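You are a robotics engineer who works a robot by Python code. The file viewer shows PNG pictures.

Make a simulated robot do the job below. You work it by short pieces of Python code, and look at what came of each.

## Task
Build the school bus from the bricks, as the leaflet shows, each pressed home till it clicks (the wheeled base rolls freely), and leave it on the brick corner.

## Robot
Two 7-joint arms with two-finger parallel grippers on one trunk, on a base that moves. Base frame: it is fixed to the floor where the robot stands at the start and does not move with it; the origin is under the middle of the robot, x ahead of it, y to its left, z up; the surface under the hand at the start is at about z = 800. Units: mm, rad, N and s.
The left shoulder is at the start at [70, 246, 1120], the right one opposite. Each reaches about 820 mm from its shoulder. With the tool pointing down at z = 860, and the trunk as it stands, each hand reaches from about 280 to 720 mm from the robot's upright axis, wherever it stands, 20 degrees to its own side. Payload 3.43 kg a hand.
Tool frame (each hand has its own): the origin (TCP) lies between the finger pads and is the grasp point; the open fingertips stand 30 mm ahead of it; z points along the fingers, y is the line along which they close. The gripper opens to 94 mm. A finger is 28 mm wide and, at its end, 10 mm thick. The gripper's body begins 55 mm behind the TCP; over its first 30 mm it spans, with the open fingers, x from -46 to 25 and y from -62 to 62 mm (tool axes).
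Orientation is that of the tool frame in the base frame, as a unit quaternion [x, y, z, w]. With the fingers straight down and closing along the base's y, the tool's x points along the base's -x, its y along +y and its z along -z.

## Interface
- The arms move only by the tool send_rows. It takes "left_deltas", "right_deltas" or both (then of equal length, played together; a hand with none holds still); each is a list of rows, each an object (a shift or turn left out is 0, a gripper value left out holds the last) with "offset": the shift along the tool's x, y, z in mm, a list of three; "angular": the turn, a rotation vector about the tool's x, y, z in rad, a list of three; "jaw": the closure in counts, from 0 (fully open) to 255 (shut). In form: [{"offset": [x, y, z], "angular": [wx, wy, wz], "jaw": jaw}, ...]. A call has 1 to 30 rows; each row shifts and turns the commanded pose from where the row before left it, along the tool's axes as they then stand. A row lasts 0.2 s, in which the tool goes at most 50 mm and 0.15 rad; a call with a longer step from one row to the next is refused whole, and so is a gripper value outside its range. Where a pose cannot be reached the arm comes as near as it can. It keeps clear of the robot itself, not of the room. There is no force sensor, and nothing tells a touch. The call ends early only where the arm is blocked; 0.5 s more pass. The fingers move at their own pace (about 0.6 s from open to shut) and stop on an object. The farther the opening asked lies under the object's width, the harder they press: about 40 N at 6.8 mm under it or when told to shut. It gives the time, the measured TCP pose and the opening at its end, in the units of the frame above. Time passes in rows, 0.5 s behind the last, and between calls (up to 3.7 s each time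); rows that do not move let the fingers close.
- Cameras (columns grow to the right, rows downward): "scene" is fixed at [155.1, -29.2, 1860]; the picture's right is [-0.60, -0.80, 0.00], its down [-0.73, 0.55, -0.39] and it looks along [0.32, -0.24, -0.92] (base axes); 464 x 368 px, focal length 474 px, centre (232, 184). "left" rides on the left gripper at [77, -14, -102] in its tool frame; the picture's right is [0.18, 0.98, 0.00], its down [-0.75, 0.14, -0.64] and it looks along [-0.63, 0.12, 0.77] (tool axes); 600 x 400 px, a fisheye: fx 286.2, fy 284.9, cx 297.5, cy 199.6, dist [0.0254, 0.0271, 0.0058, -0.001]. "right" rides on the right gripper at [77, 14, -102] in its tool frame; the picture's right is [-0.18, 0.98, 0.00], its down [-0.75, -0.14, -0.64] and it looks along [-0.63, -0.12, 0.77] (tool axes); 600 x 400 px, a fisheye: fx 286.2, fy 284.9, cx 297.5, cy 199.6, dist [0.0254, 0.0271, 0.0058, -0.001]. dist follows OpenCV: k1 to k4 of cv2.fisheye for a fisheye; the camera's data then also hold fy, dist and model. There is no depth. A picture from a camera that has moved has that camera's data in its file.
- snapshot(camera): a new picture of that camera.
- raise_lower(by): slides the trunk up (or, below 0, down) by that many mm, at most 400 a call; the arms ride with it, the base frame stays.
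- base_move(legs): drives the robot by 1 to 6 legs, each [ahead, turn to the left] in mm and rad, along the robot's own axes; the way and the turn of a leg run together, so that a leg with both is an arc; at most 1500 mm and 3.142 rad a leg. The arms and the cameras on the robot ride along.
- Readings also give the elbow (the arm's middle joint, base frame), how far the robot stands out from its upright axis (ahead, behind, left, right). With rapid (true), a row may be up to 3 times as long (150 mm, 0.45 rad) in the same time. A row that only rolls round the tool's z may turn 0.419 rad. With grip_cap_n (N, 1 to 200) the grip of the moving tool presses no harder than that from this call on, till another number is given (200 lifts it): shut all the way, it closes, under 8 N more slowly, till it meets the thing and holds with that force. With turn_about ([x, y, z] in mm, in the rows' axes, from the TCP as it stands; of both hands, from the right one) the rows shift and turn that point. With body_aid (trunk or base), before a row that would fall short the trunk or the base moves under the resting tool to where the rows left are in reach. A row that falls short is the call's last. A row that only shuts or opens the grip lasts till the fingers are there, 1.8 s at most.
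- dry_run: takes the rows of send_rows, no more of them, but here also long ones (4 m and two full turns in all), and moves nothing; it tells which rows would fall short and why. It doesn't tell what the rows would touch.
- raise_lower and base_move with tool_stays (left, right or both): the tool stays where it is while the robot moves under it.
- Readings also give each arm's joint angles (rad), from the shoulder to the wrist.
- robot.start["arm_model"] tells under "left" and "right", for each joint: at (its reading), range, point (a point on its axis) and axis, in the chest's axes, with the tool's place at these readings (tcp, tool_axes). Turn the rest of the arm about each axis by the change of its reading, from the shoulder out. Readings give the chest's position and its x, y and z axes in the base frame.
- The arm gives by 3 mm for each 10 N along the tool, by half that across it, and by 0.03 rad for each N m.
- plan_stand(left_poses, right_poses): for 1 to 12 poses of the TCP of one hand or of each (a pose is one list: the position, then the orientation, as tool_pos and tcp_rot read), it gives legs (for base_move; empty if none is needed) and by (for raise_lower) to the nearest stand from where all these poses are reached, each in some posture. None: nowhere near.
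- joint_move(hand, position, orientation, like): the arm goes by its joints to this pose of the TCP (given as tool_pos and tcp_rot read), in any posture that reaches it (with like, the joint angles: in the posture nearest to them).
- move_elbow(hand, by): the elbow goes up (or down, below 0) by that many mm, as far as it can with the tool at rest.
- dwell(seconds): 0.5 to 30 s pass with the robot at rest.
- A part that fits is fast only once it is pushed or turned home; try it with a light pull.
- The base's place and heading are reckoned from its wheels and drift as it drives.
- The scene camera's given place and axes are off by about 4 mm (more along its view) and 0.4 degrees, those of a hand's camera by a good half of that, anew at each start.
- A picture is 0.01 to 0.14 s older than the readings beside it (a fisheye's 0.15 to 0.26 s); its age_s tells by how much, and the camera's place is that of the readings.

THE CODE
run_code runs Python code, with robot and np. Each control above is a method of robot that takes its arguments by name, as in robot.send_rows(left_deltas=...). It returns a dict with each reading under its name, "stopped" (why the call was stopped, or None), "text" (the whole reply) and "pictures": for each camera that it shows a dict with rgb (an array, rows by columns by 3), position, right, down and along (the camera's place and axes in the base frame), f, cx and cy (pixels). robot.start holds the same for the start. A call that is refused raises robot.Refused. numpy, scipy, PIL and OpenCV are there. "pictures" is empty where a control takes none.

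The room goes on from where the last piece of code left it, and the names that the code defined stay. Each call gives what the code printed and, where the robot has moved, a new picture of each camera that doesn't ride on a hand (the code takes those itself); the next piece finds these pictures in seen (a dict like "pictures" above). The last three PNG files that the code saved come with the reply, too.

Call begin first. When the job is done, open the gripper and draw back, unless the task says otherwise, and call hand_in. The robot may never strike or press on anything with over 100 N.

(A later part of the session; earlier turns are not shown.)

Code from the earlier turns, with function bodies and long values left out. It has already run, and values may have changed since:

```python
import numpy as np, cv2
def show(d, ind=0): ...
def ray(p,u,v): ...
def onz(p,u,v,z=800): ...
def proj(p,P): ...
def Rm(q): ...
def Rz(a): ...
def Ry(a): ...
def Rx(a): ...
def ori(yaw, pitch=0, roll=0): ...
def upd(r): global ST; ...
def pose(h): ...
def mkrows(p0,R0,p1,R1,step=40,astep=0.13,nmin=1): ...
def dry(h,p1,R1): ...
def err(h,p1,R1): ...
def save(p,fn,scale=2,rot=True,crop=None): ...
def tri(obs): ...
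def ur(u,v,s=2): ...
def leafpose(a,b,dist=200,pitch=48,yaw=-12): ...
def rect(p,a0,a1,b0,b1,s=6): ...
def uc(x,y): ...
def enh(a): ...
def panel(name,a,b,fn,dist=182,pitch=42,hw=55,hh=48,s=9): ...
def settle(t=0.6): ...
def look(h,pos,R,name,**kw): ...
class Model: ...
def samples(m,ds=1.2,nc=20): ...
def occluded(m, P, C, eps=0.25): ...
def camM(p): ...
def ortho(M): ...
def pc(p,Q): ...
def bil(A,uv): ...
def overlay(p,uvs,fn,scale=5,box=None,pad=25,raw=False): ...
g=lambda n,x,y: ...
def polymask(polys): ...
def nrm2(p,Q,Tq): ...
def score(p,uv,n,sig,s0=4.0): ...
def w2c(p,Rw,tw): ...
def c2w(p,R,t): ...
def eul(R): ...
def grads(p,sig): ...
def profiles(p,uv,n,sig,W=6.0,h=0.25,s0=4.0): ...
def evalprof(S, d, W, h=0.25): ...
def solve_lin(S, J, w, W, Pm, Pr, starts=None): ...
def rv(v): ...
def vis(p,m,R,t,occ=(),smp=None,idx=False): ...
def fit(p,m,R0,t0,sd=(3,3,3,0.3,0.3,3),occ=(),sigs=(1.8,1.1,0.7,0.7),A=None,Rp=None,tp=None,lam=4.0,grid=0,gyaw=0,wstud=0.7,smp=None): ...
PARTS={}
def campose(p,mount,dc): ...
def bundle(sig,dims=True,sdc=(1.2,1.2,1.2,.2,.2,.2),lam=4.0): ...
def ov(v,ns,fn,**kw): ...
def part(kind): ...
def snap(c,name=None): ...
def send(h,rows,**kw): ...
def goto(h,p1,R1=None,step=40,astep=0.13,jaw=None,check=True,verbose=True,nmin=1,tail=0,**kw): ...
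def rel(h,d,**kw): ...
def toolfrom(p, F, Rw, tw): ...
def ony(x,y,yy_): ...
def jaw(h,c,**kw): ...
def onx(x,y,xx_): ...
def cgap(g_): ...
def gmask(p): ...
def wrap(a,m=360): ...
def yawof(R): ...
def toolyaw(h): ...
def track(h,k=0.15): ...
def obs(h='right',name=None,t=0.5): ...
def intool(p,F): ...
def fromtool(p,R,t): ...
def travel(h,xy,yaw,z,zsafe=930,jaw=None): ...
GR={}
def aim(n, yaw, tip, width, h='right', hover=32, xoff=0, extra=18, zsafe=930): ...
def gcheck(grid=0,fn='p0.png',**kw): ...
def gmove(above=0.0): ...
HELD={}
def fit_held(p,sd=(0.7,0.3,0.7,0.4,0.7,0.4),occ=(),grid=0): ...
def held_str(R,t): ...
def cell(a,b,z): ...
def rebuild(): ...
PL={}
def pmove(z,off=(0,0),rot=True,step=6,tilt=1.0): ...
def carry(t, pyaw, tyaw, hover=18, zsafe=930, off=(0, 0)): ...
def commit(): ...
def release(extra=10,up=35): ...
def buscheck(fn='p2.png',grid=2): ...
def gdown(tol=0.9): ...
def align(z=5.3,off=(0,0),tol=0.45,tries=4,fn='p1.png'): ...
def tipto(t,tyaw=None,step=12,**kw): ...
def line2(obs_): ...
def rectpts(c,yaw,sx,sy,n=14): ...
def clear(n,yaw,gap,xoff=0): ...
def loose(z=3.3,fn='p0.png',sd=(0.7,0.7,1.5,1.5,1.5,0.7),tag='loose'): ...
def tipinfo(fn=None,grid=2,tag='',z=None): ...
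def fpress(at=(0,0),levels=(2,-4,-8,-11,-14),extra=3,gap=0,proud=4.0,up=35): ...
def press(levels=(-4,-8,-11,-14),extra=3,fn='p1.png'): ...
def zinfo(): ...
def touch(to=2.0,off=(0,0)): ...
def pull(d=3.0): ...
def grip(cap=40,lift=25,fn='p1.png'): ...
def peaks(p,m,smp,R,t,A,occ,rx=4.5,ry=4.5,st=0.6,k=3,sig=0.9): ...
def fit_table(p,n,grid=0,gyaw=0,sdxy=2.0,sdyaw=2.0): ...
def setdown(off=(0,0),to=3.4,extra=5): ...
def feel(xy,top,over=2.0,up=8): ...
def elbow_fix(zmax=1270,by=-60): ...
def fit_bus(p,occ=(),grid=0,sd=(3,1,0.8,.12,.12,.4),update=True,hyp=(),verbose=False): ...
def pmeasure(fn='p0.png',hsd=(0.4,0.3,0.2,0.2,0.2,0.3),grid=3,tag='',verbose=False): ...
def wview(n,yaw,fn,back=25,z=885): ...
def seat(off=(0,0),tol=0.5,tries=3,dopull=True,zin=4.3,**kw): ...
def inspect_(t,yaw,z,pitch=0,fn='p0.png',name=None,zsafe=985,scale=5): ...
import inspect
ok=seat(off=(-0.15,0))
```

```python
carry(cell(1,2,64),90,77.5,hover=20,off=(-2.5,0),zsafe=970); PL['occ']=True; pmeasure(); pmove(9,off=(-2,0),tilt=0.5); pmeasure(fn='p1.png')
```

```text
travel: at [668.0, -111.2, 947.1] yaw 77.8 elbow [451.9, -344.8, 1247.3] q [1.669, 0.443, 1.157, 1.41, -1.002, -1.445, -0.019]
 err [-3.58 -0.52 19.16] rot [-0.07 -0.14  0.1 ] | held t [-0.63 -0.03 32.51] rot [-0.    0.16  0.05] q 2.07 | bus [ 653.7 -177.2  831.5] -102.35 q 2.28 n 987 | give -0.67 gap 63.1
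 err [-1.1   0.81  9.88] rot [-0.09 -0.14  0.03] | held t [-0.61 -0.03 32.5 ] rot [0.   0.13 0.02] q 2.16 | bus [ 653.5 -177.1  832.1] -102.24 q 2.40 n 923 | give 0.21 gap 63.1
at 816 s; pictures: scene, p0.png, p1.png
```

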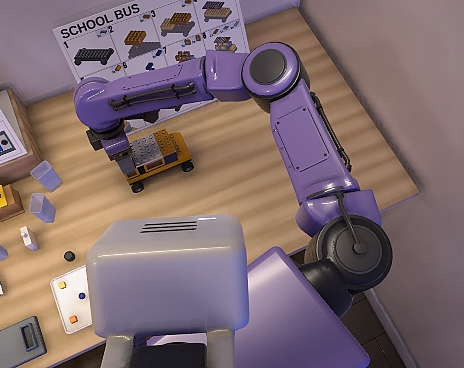

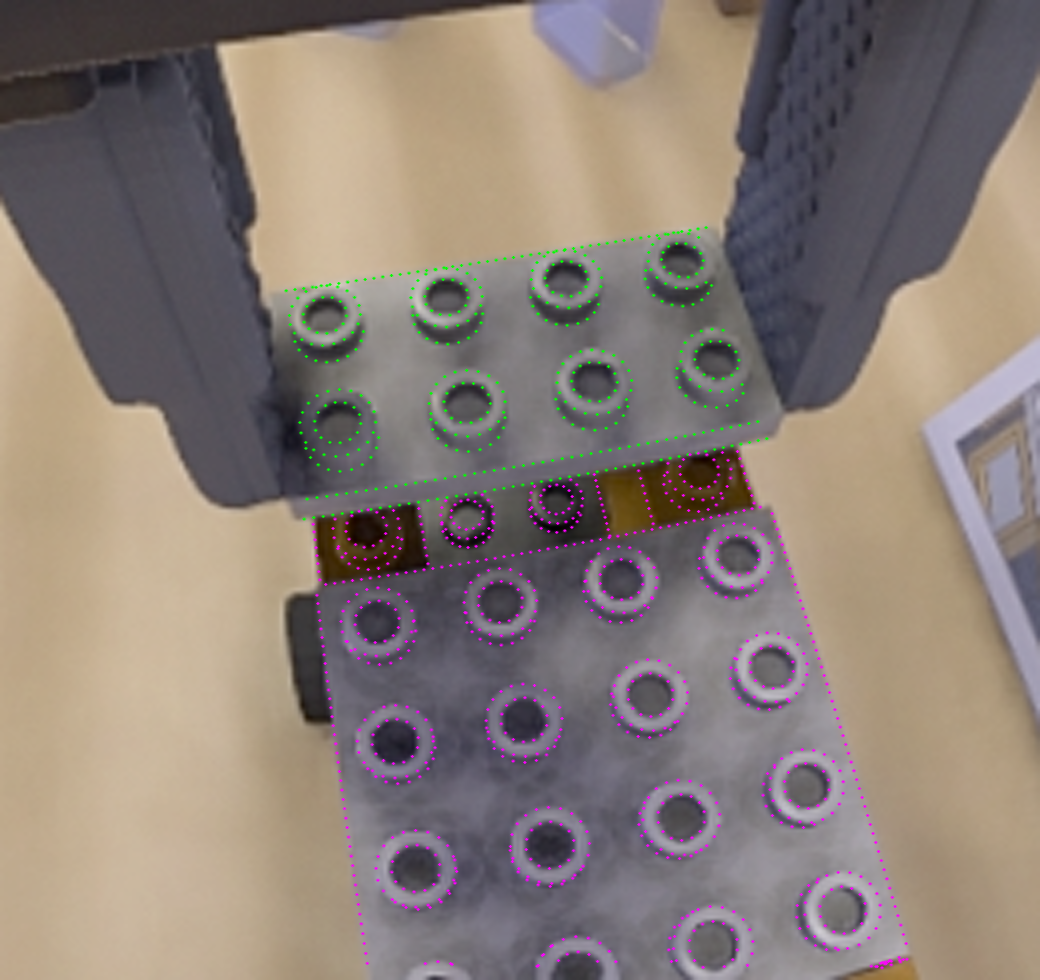

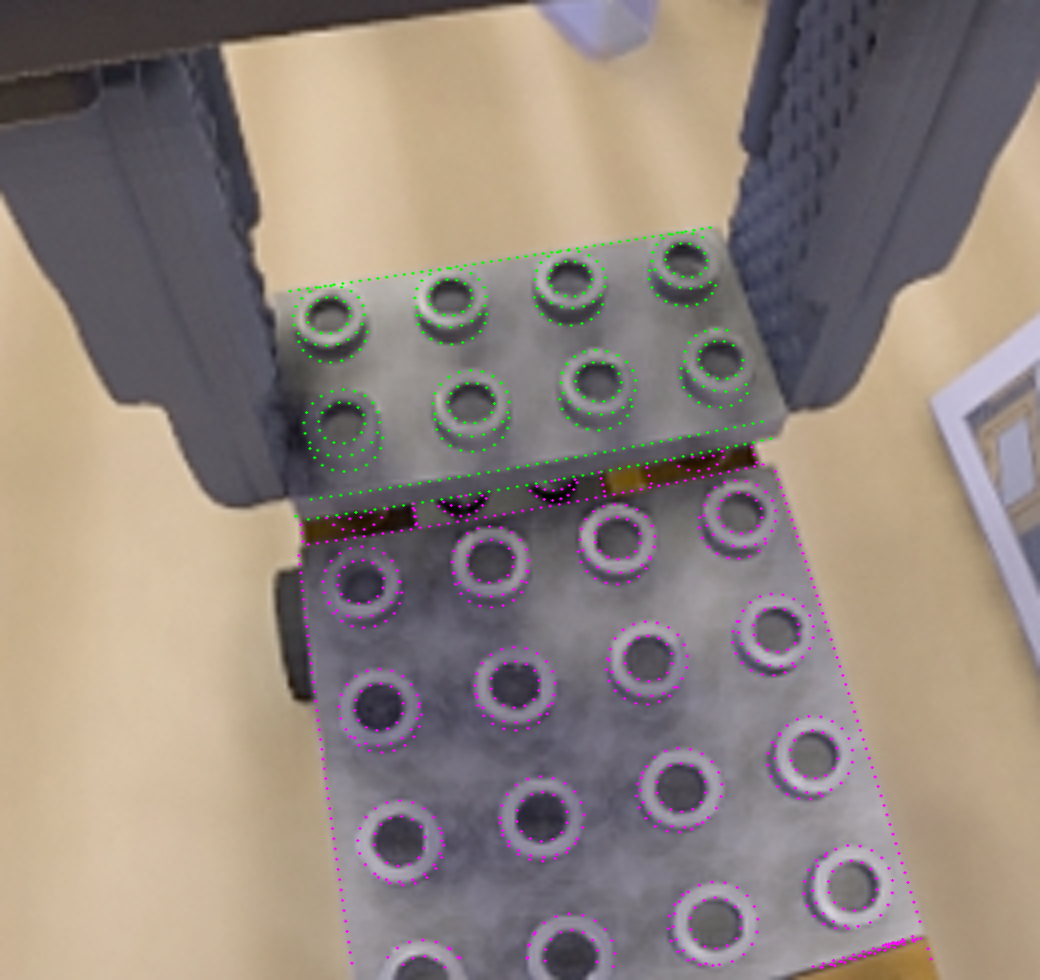

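```python
pmove(5.5,off=(-1.2,0),tilt=0); pmeasure()
ok=seat(off=(-0.15,0),dopull=False,levels=(-3,-6,-9,-11)); print(ok)
```

```text
err [-0.4   0.63  5.87] rot [-0.02 -0.07  0.01] | held t [-0.74 -0.04 32.57] rot [0.   0.1  0.02] q 2.21 | bus [ 654.5 -176.5  831.5] -102.17 q 2.45 n 896 | give 0.64 gap 63.1
align err [-0.51  0.81  5.57] rot [-0.01 -0.07  0.01] | held t [-0.74 -0.05 32.58] rot [0.01 0.1  0.02] q 2.18 | bus [ 654.4 -176.5  831.6] -102.18 q 2.43 n 893 | give 0.91 gap 63.1
  up err [-0.06  1.86  7.47] rot [-0.02 -0.05 -0.02] | held t [-0.65 -0.04 32.53] rot [0.   0.12 0.04] q 2.23 | bus [ 653.6 -177.4  831.2] -102.15 q 2.40 n 899 | give 0.76 gap 63.1
align err [-0.01 -0.65  5.21] rot [-0.   -0.04 -0.04] | held t [-0.53 -0.03 32.46] rot [-0.    0.16  0.05] q 2.12 | bus [ 653.9 -177.2  831.4] -102.20 q 2.31 n 895 | give 0.60 gap 63.1
  up err [-0.24 -0.48  7.81] rot [-0.02 -0.1   0.  ] | held t [-0.62 -0.04 32.51] rot [0.   0.13 0.05] q 2.26 | bus [ 653.6 -176.7  831.9] -102.15 q 2.39 n 913 | give 1.26 gap 63.1
align err [ 0.03 -0.48  4.63] rot [ 0.03 -0.15 -0.01] | held t [-0.64 -0.04 32.52] rot [0.01 0.14 0.02] q 2.34 | bus [ 653.5 -176.3  830.9] -102.11 q 2.45 n 890 | give 0.60 gap 63.1
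touch cmd 2.0 read 5.4 err [0.35 0.03 3.7 ] rot [-0.05 -0.16 -0.01] | held t [-0.68 -0.04 32.54] rot [0.01 0.13 0.01] q 2.40 | bus [ 652.9 -176.9  831.6] -102.15 q 2.43 n 900 | give 2.32 gap 63.1
press cmd -3.0 read 2.5 err [0.21 0.09 1.58] rot [-0.02 -0.2  -0.05] | held t [-0.79 -0.04 32.67] rot [0.   0.28 0.03] q 2.36 | bus [ 652.7 -176.7  830.9] -102.23 q 2.41 n 896 | give 5.33 gap 63.1
press cmd -6.0 read 0.7 err [0.06 0.07 0.44] rot [ 0.05 -0.39 -0.01] | held t [-0.94 -0.08 32.82] rot [0.03 0.54 0.03] q 2.21 | bus [ 654.1 -175.8  831.4] -102.19 q 2.34 n 899 | give 7.34 gap 63.1
extra cmd -9.0 read 0.7 err [0.08 0.07 0.44] rot [ 0.06 -0.44 -0.02] | held t [-0.94 -0.07 32.83] rot [0.03 0.59 0.03] q 2.24 | bus [ 654.1 -175.8  831.4] -102.19 q 2.39 n 900 | give 10.35 gap 63.1
eased cmd 0.2 read 1.8 err [0.05 0.05 0.4 ] rot [-0.04 -0.53 -0.01] | held t [-0.93 -0.07 32.81] rot [0.03 0.57 0.03] q 2.30 | bus [ 653.8 -177.   831.1] -102.20 q 2.43 n 897 | give 1.05 gap 63.1
True
at 829 s; pictures: scene, p0.png, p1.png
```

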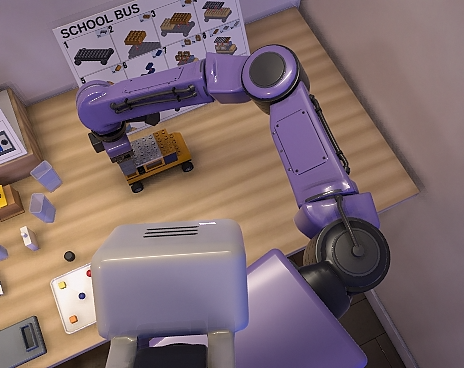

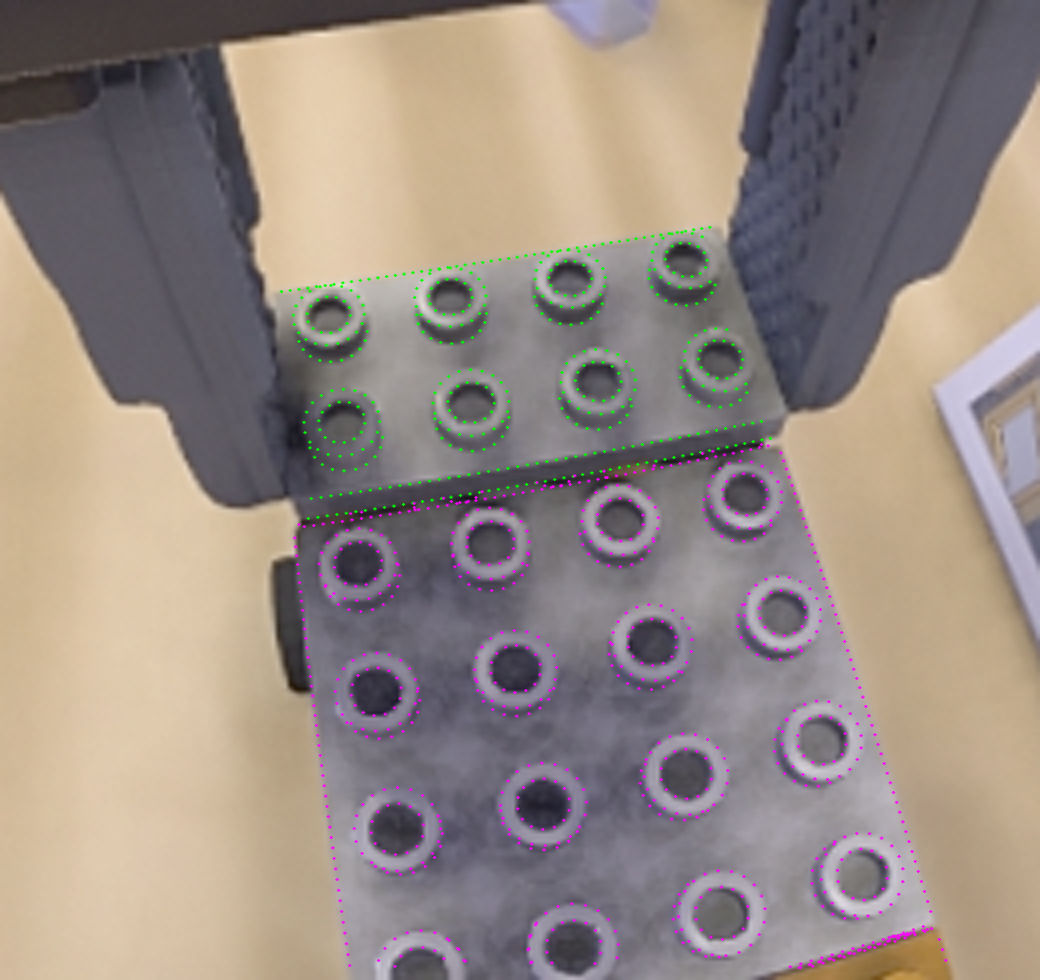

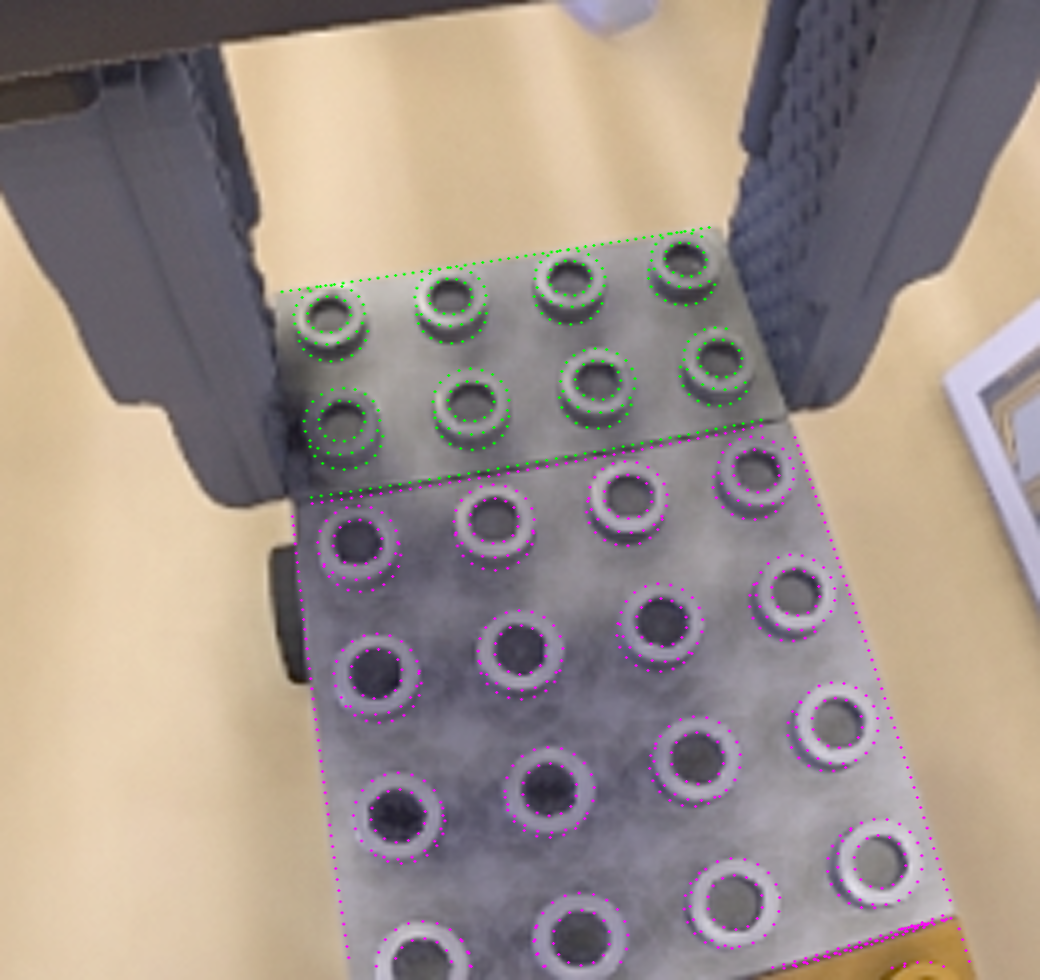

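```python
release(); 
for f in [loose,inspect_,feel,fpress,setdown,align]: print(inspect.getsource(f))
loose(0,'p0.png'); commit()
```

```text
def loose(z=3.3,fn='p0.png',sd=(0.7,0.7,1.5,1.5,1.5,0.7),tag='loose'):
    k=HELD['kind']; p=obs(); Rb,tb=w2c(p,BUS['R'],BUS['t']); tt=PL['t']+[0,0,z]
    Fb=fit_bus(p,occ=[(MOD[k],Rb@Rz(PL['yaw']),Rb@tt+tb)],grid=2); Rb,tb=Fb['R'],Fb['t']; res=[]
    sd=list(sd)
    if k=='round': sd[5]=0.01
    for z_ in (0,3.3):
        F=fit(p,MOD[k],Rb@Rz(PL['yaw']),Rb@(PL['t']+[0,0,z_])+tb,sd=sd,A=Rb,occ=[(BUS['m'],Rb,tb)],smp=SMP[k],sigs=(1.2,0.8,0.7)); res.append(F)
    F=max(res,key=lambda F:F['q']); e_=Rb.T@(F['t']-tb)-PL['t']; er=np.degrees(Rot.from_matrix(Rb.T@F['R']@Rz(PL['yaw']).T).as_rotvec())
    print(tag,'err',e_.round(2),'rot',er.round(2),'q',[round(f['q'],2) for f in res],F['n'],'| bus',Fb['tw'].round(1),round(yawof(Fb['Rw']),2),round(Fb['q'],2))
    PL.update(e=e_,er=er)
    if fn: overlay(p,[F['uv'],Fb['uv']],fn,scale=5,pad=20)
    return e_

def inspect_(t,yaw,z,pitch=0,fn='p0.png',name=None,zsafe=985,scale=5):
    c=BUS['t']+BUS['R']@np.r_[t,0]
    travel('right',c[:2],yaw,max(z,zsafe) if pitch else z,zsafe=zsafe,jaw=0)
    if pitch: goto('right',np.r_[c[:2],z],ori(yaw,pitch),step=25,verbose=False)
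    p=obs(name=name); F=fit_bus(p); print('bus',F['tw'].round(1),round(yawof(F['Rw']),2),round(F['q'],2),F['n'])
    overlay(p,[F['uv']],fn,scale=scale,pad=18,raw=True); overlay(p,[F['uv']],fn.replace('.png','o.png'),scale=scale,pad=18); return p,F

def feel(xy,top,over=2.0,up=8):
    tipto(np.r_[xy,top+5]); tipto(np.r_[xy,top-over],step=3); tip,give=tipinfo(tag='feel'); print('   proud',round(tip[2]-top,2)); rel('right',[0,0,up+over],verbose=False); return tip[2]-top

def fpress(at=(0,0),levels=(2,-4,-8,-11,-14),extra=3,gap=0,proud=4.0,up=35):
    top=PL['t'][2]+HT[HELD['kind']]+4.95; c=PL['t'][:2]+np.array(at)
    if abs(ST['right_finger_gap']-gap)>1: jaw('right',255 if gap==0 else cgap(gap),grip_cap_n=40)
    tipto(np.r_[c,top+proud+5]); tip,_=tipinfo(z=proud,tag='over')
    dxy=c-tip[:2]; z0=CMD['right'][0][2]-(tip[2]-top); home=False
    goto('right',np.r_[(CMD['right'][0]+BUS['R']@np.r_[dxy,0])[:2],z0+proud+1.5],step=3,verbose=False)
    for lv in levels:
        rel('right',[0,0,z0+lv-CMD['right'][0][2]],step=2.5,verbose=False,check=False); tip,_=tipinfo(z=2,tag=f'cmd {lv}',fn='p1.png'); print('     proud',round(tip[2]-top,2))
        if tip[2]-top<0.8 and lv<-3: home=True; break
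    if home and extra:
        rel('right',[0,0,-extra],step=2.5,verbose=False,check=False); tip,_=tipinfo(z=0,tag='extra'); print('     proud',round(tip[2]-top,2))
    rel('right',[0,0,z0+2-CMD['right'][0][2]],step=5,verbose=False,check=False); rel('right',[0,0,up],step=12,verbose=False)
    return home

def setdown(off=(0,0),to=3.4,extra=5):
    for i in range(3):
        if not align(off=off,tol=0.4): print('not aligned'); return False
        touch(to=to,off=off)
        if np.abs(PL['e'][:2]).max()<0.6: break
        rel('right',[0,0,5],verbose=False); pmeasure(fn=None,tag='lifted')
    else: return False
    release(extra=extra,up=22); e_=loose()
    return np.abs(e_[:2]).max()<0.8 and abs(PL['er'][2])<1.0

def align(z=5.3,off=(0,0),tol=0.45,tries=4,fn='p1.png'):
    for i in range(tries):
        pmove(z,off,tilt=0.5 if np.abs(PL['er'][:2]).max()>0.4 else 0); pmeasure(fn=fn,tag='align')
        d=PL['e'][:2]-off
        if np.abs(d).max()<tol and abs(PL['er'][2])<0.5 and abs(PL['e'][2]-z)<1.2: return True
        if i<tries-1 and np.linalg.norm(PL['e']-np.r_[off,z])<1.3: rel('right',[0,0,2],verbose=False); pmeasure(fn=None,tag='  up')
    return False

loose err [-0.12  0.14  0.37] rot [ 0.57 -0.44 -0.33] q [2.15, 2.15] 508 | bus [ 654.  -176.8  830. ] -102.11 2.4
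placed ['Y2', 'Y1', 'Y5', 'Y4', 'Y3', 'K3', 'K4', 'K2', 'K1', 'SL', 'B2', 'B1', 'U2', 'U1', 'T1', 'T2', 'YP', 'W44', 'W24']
at 832 s; pictures: scene, p0.png
```

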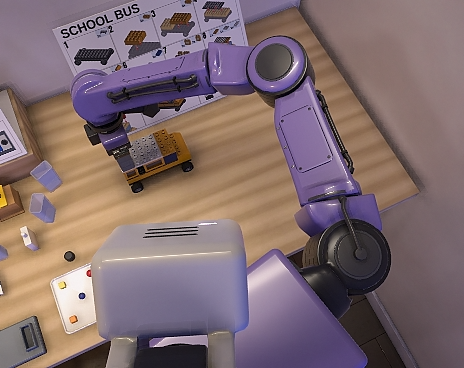

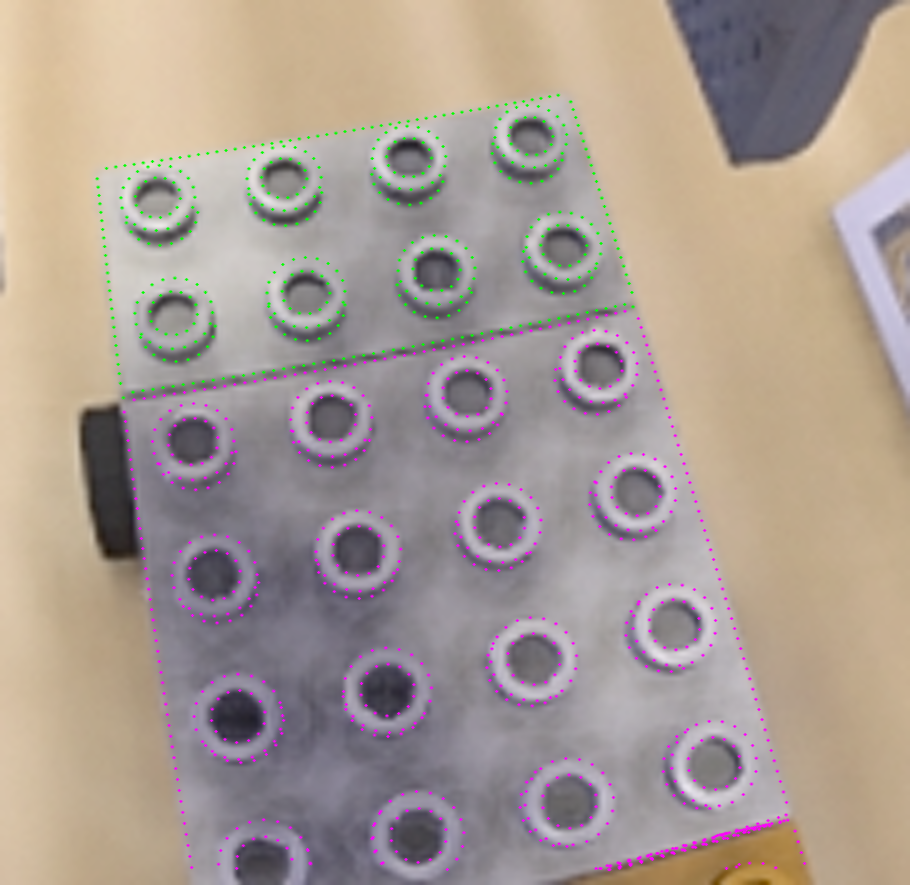

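```python
p,F=inspect_((-40,-55),-12.5,965,pitch=22,fn='p0.png',zsafe=1000,scale=6)
```

```text
travel: at [609.8, -125.4, 1000.2] yaw -12.5 elbow [420.6, -354.2, 1353.2] q [2.115, 0.456, 0.789, 1.747, -0.773, -1.21, 1.515]
bus [ 653.9 -176.2  832.6] -102.14 2.69 3291
at 837 s; pictures: scene, p0.png, p0o.png
```

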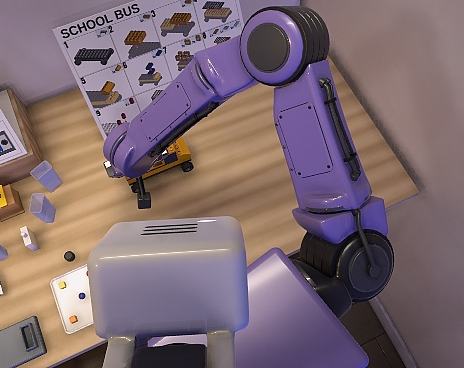

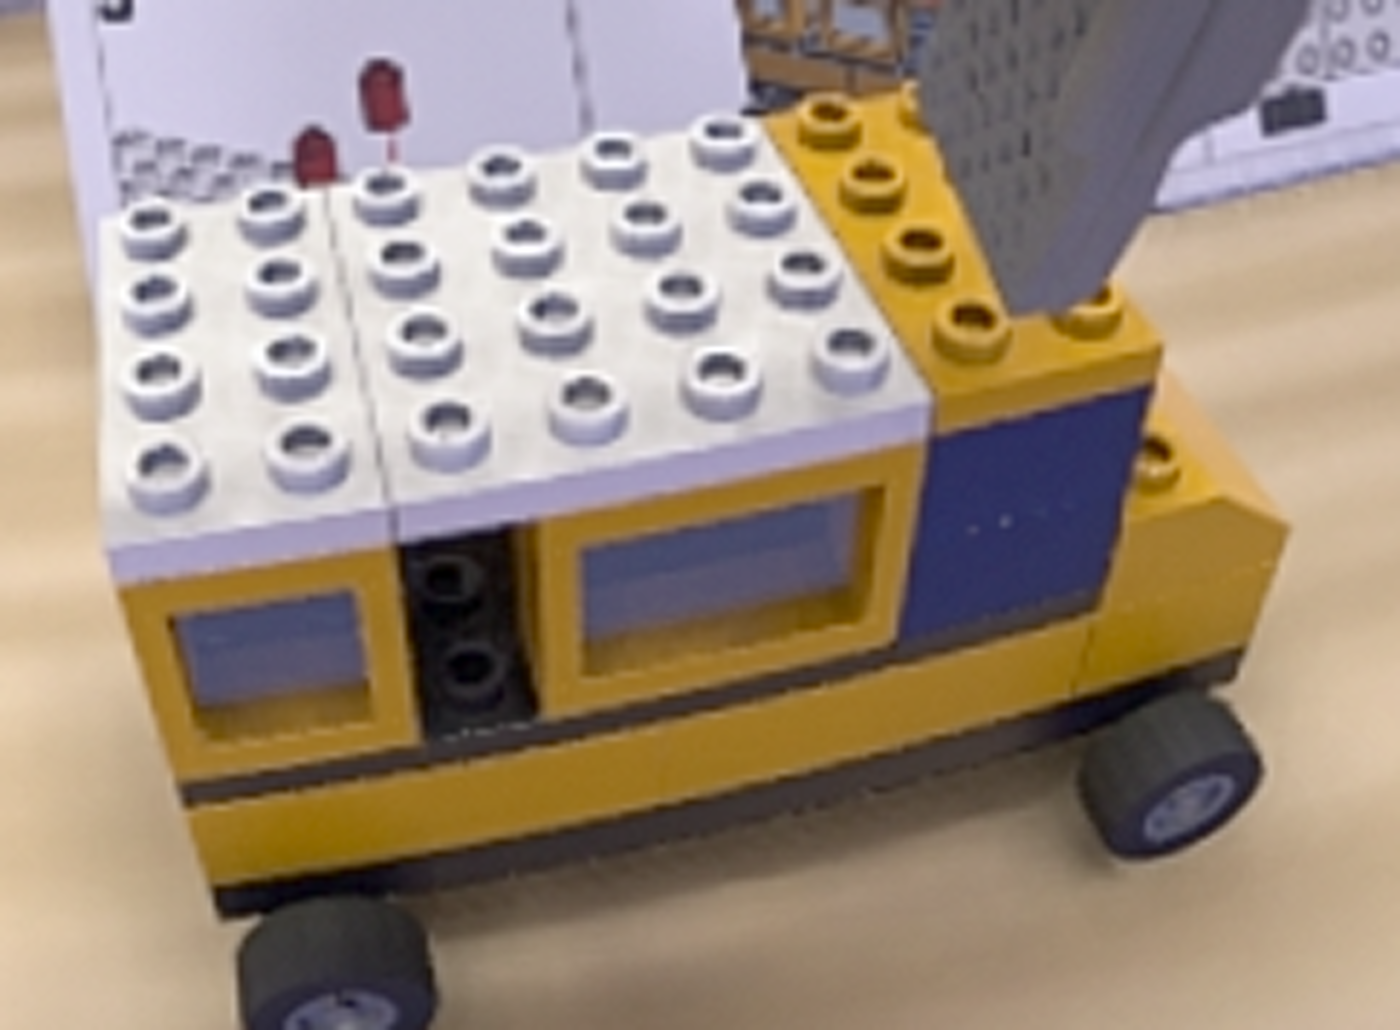

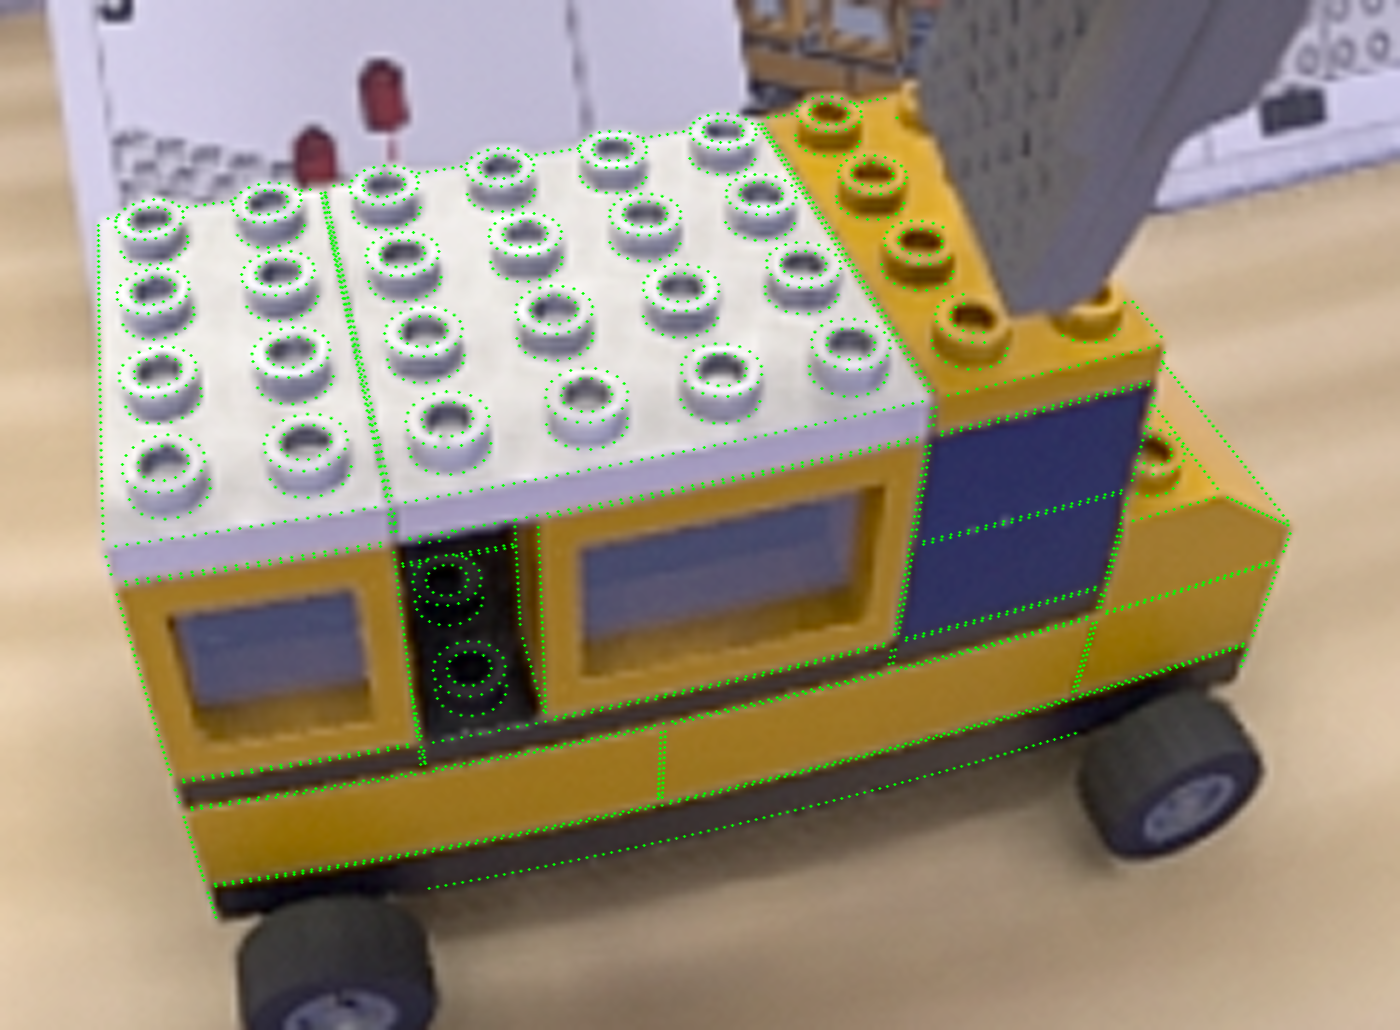

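```python
goto('right',np.array([609.8,-125.4,1005]),ori(-12.5,22),step=25,verbose=False)
goto('right',np.array([640,-250,1010]),ori(-12.5,30),step=25,verbose=True)
p=obs(); from PIL import Image
Image.fromarray(p['rgb']).resize((1500,1000),Image.LANCZOS).save('p0.png')
```

```text
right at [640.6, -250.9, 1008.9] err [ 0.6 -0.9 -1.1] [0.02 0.02 0.02] gap 93.9 t 839.9
at 840 s; pictures: scene, p0.png
```

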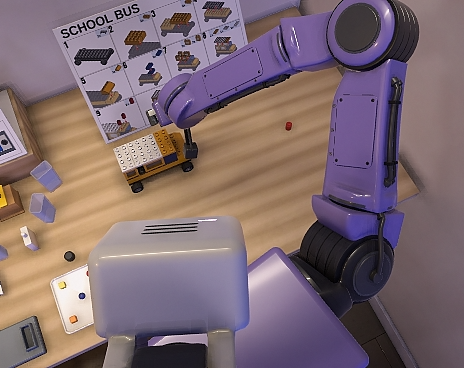

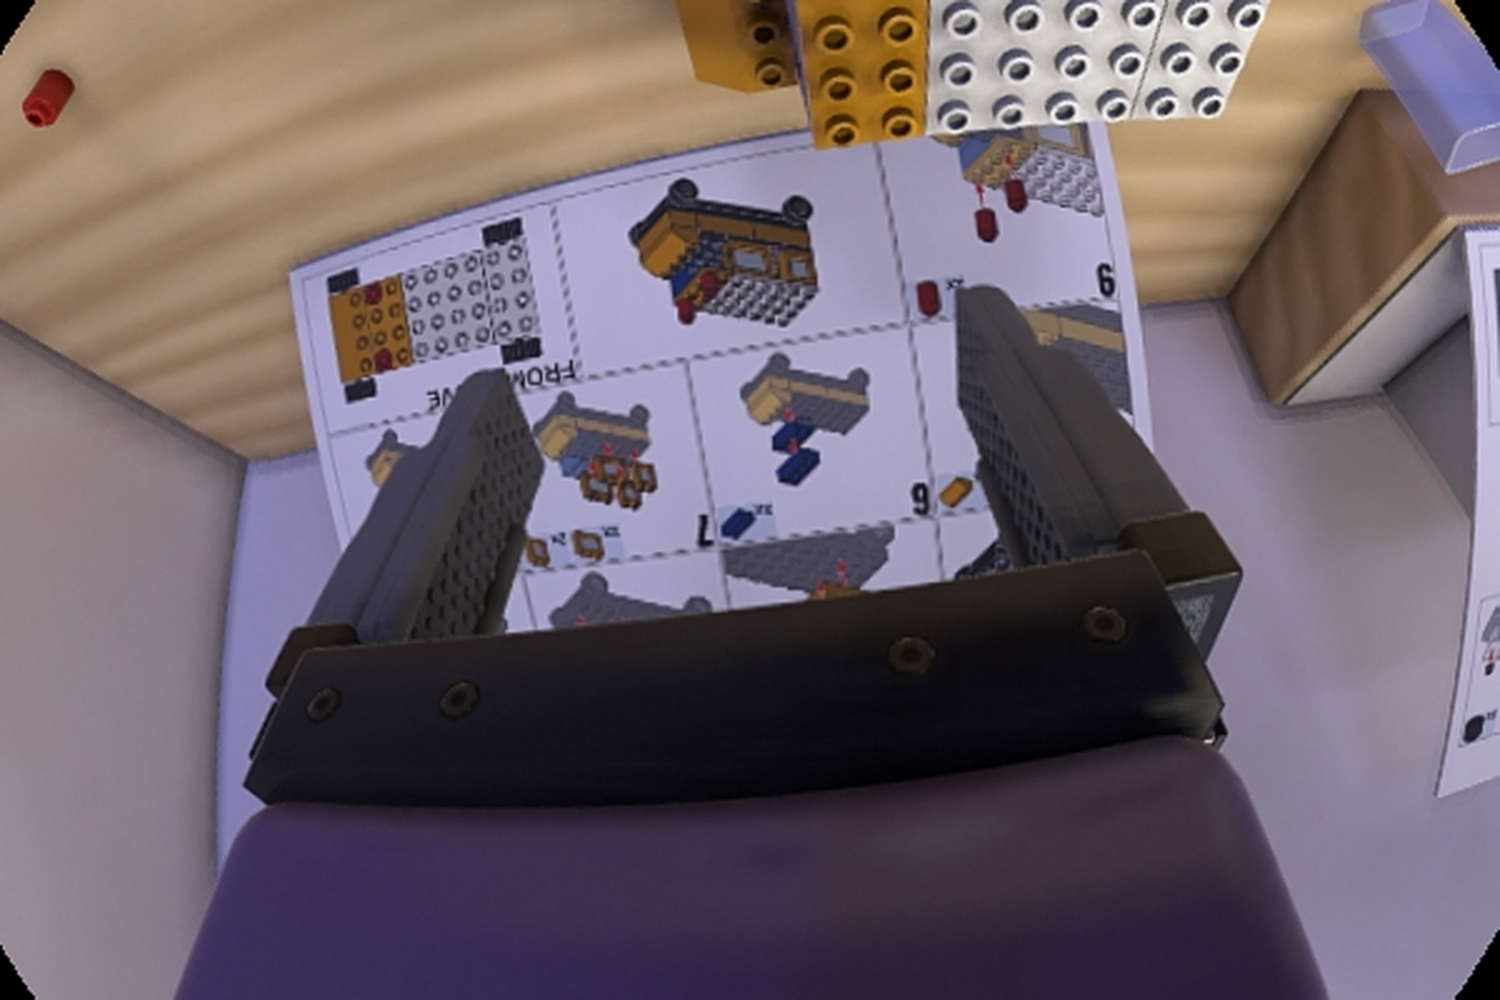

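```python
goto('right',np.array([580,-330,1000]),ori(0,0),step=30,verbose=False)
print(PARTS['R2'],PARTS['R1'], clear('R2',20,40))
aim('R2',20,8,16,extra=24,zsafe=990,hover=35)
```

```text
{'kind': 'round', 'xy': array([ 543.06367458, -502.52746433]), 'yaw': np.float64(-0.012340754362581547), 'seen': True} {'kind': 'round', 'xy': array([531.97841488, -22.94976193]), 'yaw': np.float64(-0.03760160914425759), 'seen': True} [(224.8, 'bus'), (434.2, 'R1'), (529.1, 'tray')]
travel: at [544.7, -502.4, 872.9] yaw 20.0 elbow [278.3, -517.3, 1269.0] q [2.22, 1.239, 0.264, 1.616, -1.072, -1.045, 0.099]
R2 world [ 543.9 -502.9  799.6] -0.0 q 2.07 n 99 | in tool [ 0.62  0.08 73.73] to go [ -0.62  -0.2  -35.73] dyaw 0
at 846 s; pictures: scene, p0.png
```

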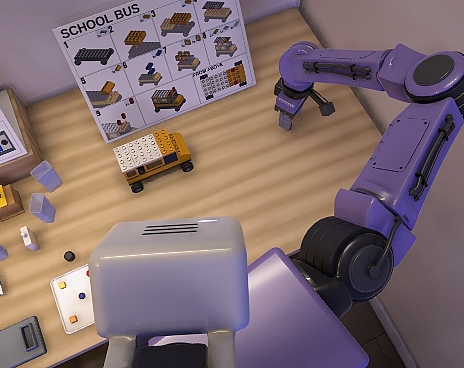

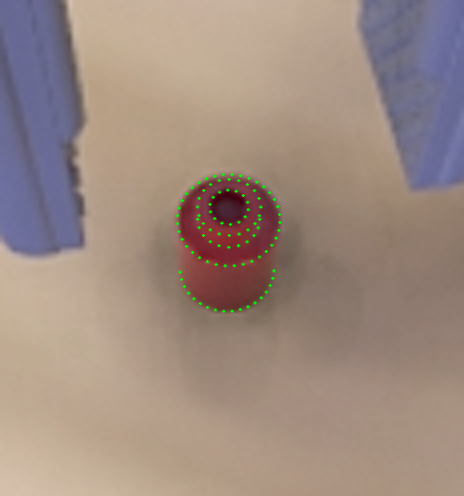

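```python
GR['xoff']=5; gcheck(fn=None); gmove(above=4); gcheck(); gdown(tol=0.7)
```

```text
R2 world [ 544.  -502.9  799.5] -0.0 q 2.09 n 99 | in tool [ 0.58  0.04 73.83] to go [  4.14   1.47 -35.83] dyaw 0
R2 world [ 544.  -502.6  799.5] -0.0 q 1.75 n 99 | in tool [ 4.35  0.41 41.8 ] to go [ 0.47  0.6  -3.81] dyaw 0
R2 world [ 542.6 -502.9  799.4] -0.0 q 1.72 n 99 | in tool [ 4.92  0.53 36.94] to go [-0.11  0.52  1.06] dyaw 0
R2 world [ 543.3 -503.4  799.5] -0.0 q 1.77 n 99 | in tool [ 4.46  0.22 38.45] to go [ 0.43  0.4  -0.45] dyaw 0
at 850 s; pictures: scene, p0.png
```

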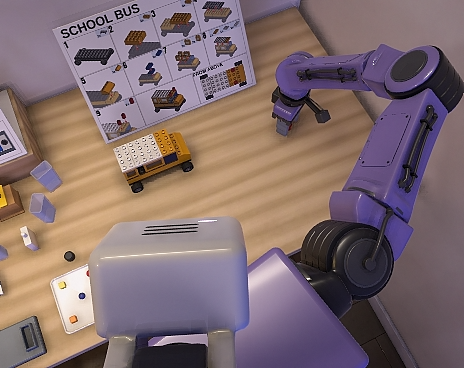

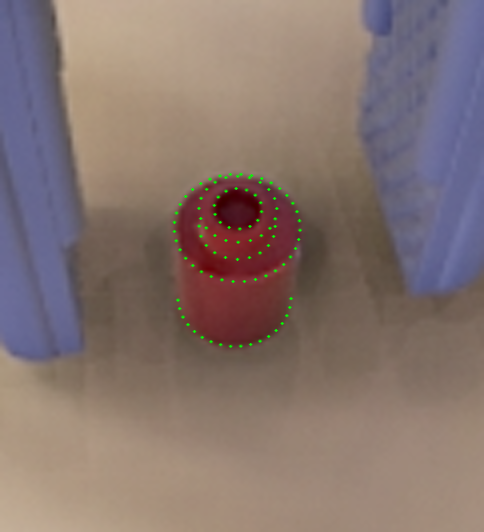

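```python
grip(cap=25); print(HELD)
```

```text
gap 14.6 14.5
held free t [ 4.8  -0.01 39.  ] rot [-0.1   0.38  0.  ] q 2.37
held t [ 4.91  0.   38.55] rot [-0.    0.01  0.  ] q 2.35 n 55 gap 14.5
{'n': 'R2', 'kind': 'round', 'R0': array([[-1.,  0.,  0.],
       [ 0.,  1.,  0.],
       [ 0.,  0., -1.]]), 'R': array([[-0.99999999, -0.        , -0.00010863],
       [ 0.        ,  1.        , -0.0000353 ],
       [ 0.00010863, -0.0000353 , -0.99999999]]), 't': array([ 4.91083002,  0.00419155, 38.54749778]), 'rel': 0}
at 854 s; pictures: scene, p1.png
```

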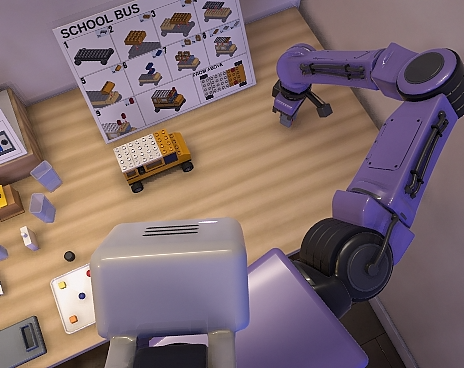

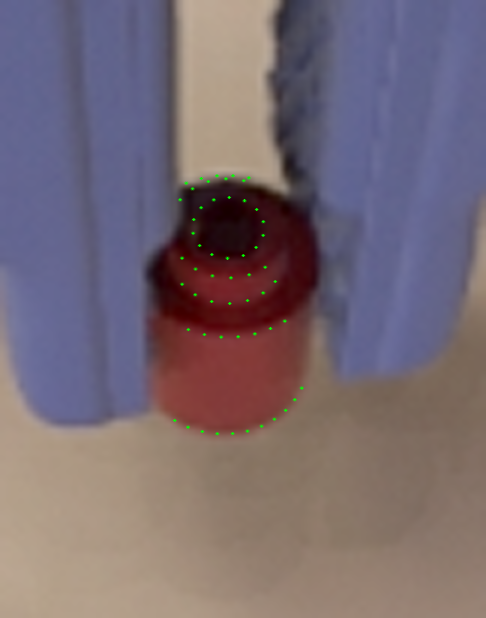

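```python
HELD['t']=np.array([4.7,0,38.5])
carry(cell(7.5,3.5,70.4),0,77.5,hover=18,zsafe=985); PL['occ']=True; pmeasure(); pmove(9,tilt=0); pmeasure(fn='p1.png')
```

```text
travel: at [669.7, -215.7, 958.7] yaw 77.5 elbow [423.1, -380.3, 1304.6] q [1.962, 0.559, 0.759, 1.499, -0.798, -1.222, -0.335]
 err [ 1.    0.84 17.05] rot [-0.24  0.06  0.  ] | held t [ 5.05  0.04 38.56] rot [0. 0. 0.] q 2.05 | bus [ 653.9 -176.7  832. ] -102.21 q 2.10 n 1743 | give -0.90 gap 14.5
 err [-0.18  0.12  9.28] rot [-0.13  0.03  0.  ] | held t [ 5.08  0.01 38.56] rot [-0.    0.01  0.  ] q 2.12 | bus [ 654.6 -176.5  832.3] -102.11 q 2.16 n 1693 | give -0.62 gap 14.5
at 861 s; pictures: scene, p0.png, p1.png
```

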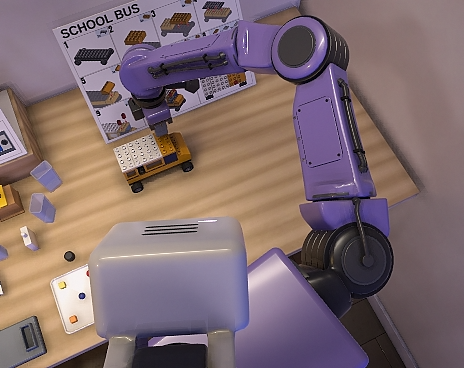

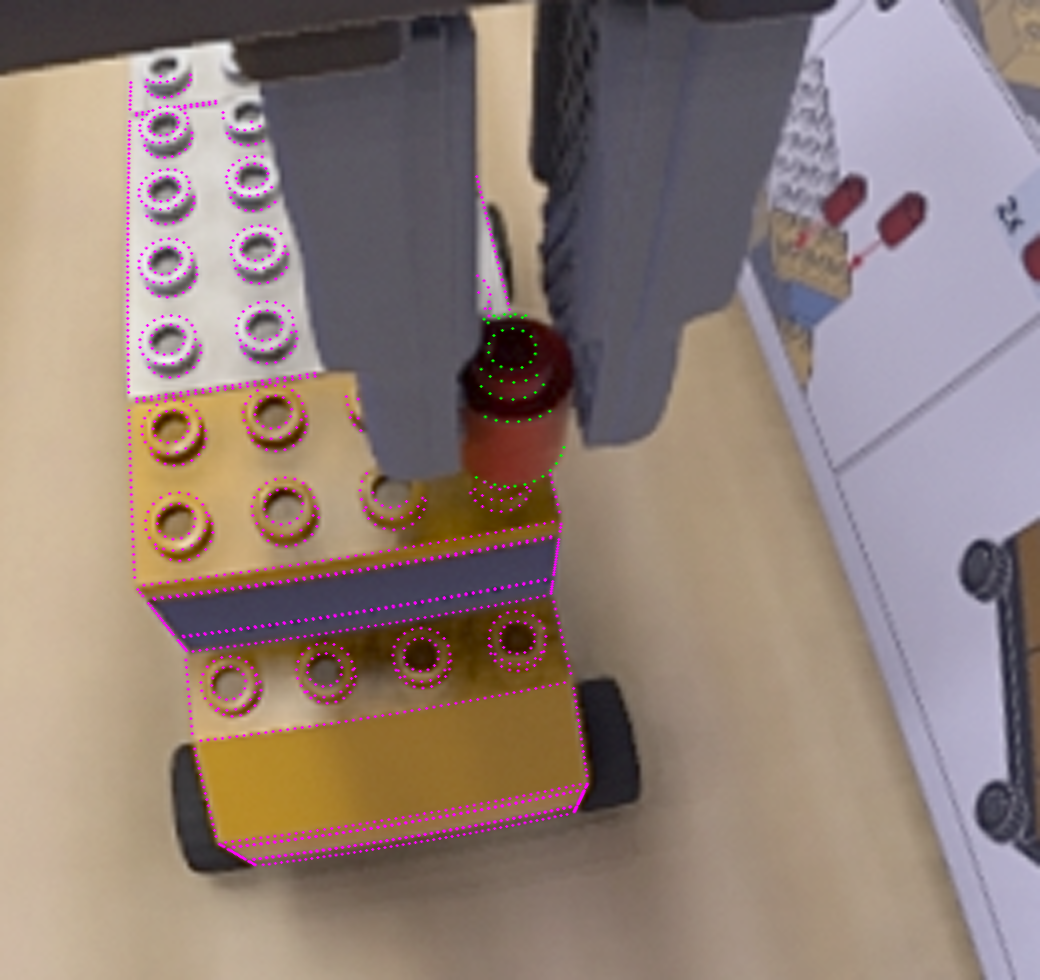

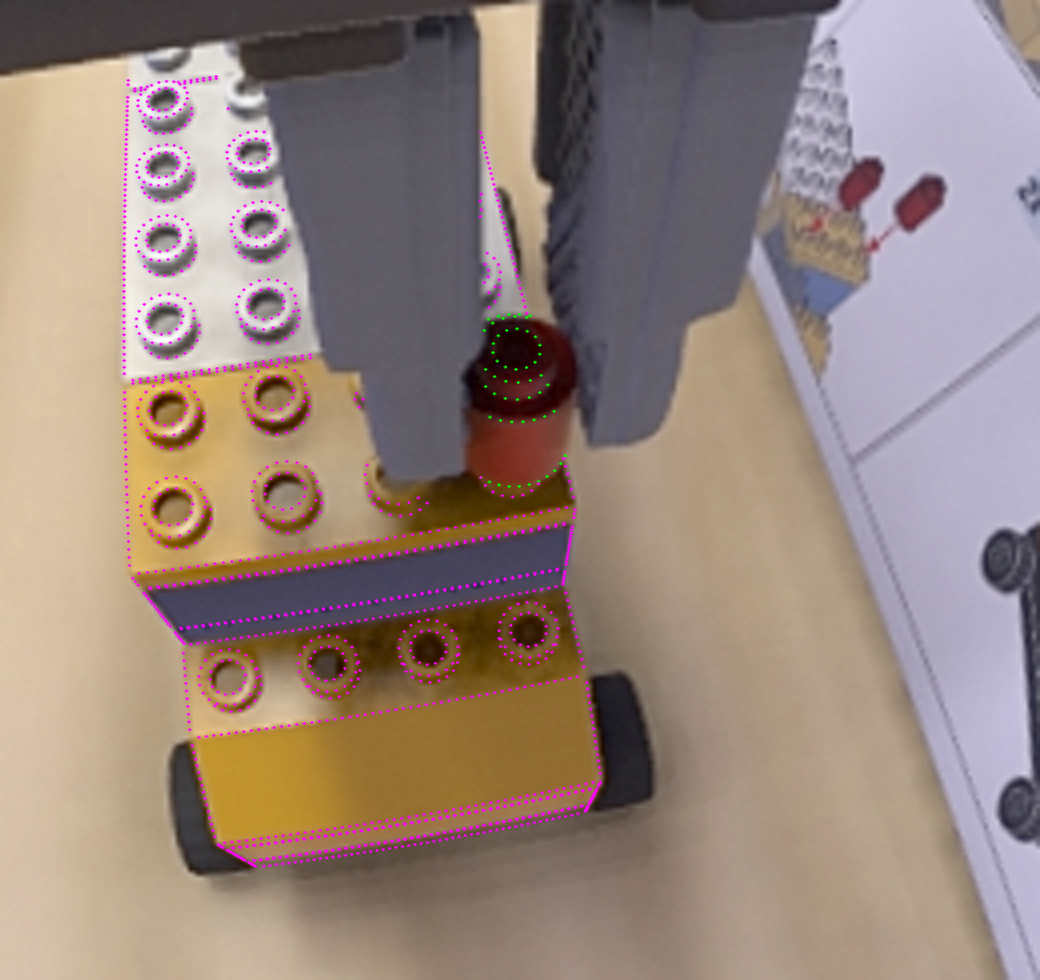

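```python
ok=seat(off=(0.15,0),dopull=False,levels=(-1,-3,-5),extra=2,zin=4.5); print(ok)
```

```text
align err [ 0.37 -0.12  5.07] rot [-0.18  0.02  0.  ] | held t [ 5.1  -0.02 38.56] rot [0.   0.02 0.  ] q 2.11 | bus [ 654.1 -177.4  832.2] -102.12 q 2.17 n 1643 | give -0.84 gap 14.5
touch cmd 2.0 read 4.3 err [-0.02 -0.07  3.08] rot [-0.11 -0.02  0.  ] | held t [ 5.07 -0.01 38.55] rot [0.   0.02 0.  ] q 2.06 | bus [ 654.5 -176.5  832.4] -102.08 q 2.15 n 1628 | give 0.23 gap 14.5
press cmd -1.0 read 2.4 err [-0.05 -0.02  0.78] rot [-0.09 -0.    0.  ] | held t [ 5.01 -0.05 38.66] rot [0.01 0.06 0.  ] q 1.91 | bus [ 653.2 -176.1  832.5] -102.09 q 2.12 n 1618 | give 1.04 gap 14.5
extra cmd -3.0 read -0.1 err [-0.03  0.    0.08] rot [-0.03  0.03  0.  ] | held t [ 5.01 -0.05 38.67] rot [0.   0.04 0.  ] q 1.98 | bus [ 654.1 -176.   832. ] -102.10 q 2.18 n 1615 | give 2.34 gap 14.5
eased cmd -0.1 read 0.6 err [-0.05 -0.01  0.09] rot [-0.13 -0.02  0.  ] | held t [ 5.01 -0.04 38.66] rot [0.   0.05 0.  ] q 1.79 | bus [ 654.3 -177.1  832.1] -102.19 q 2.06 n 1613 | give -0.53 gap 14.5
True
at 867 s; pictures: scene, p1.png
```

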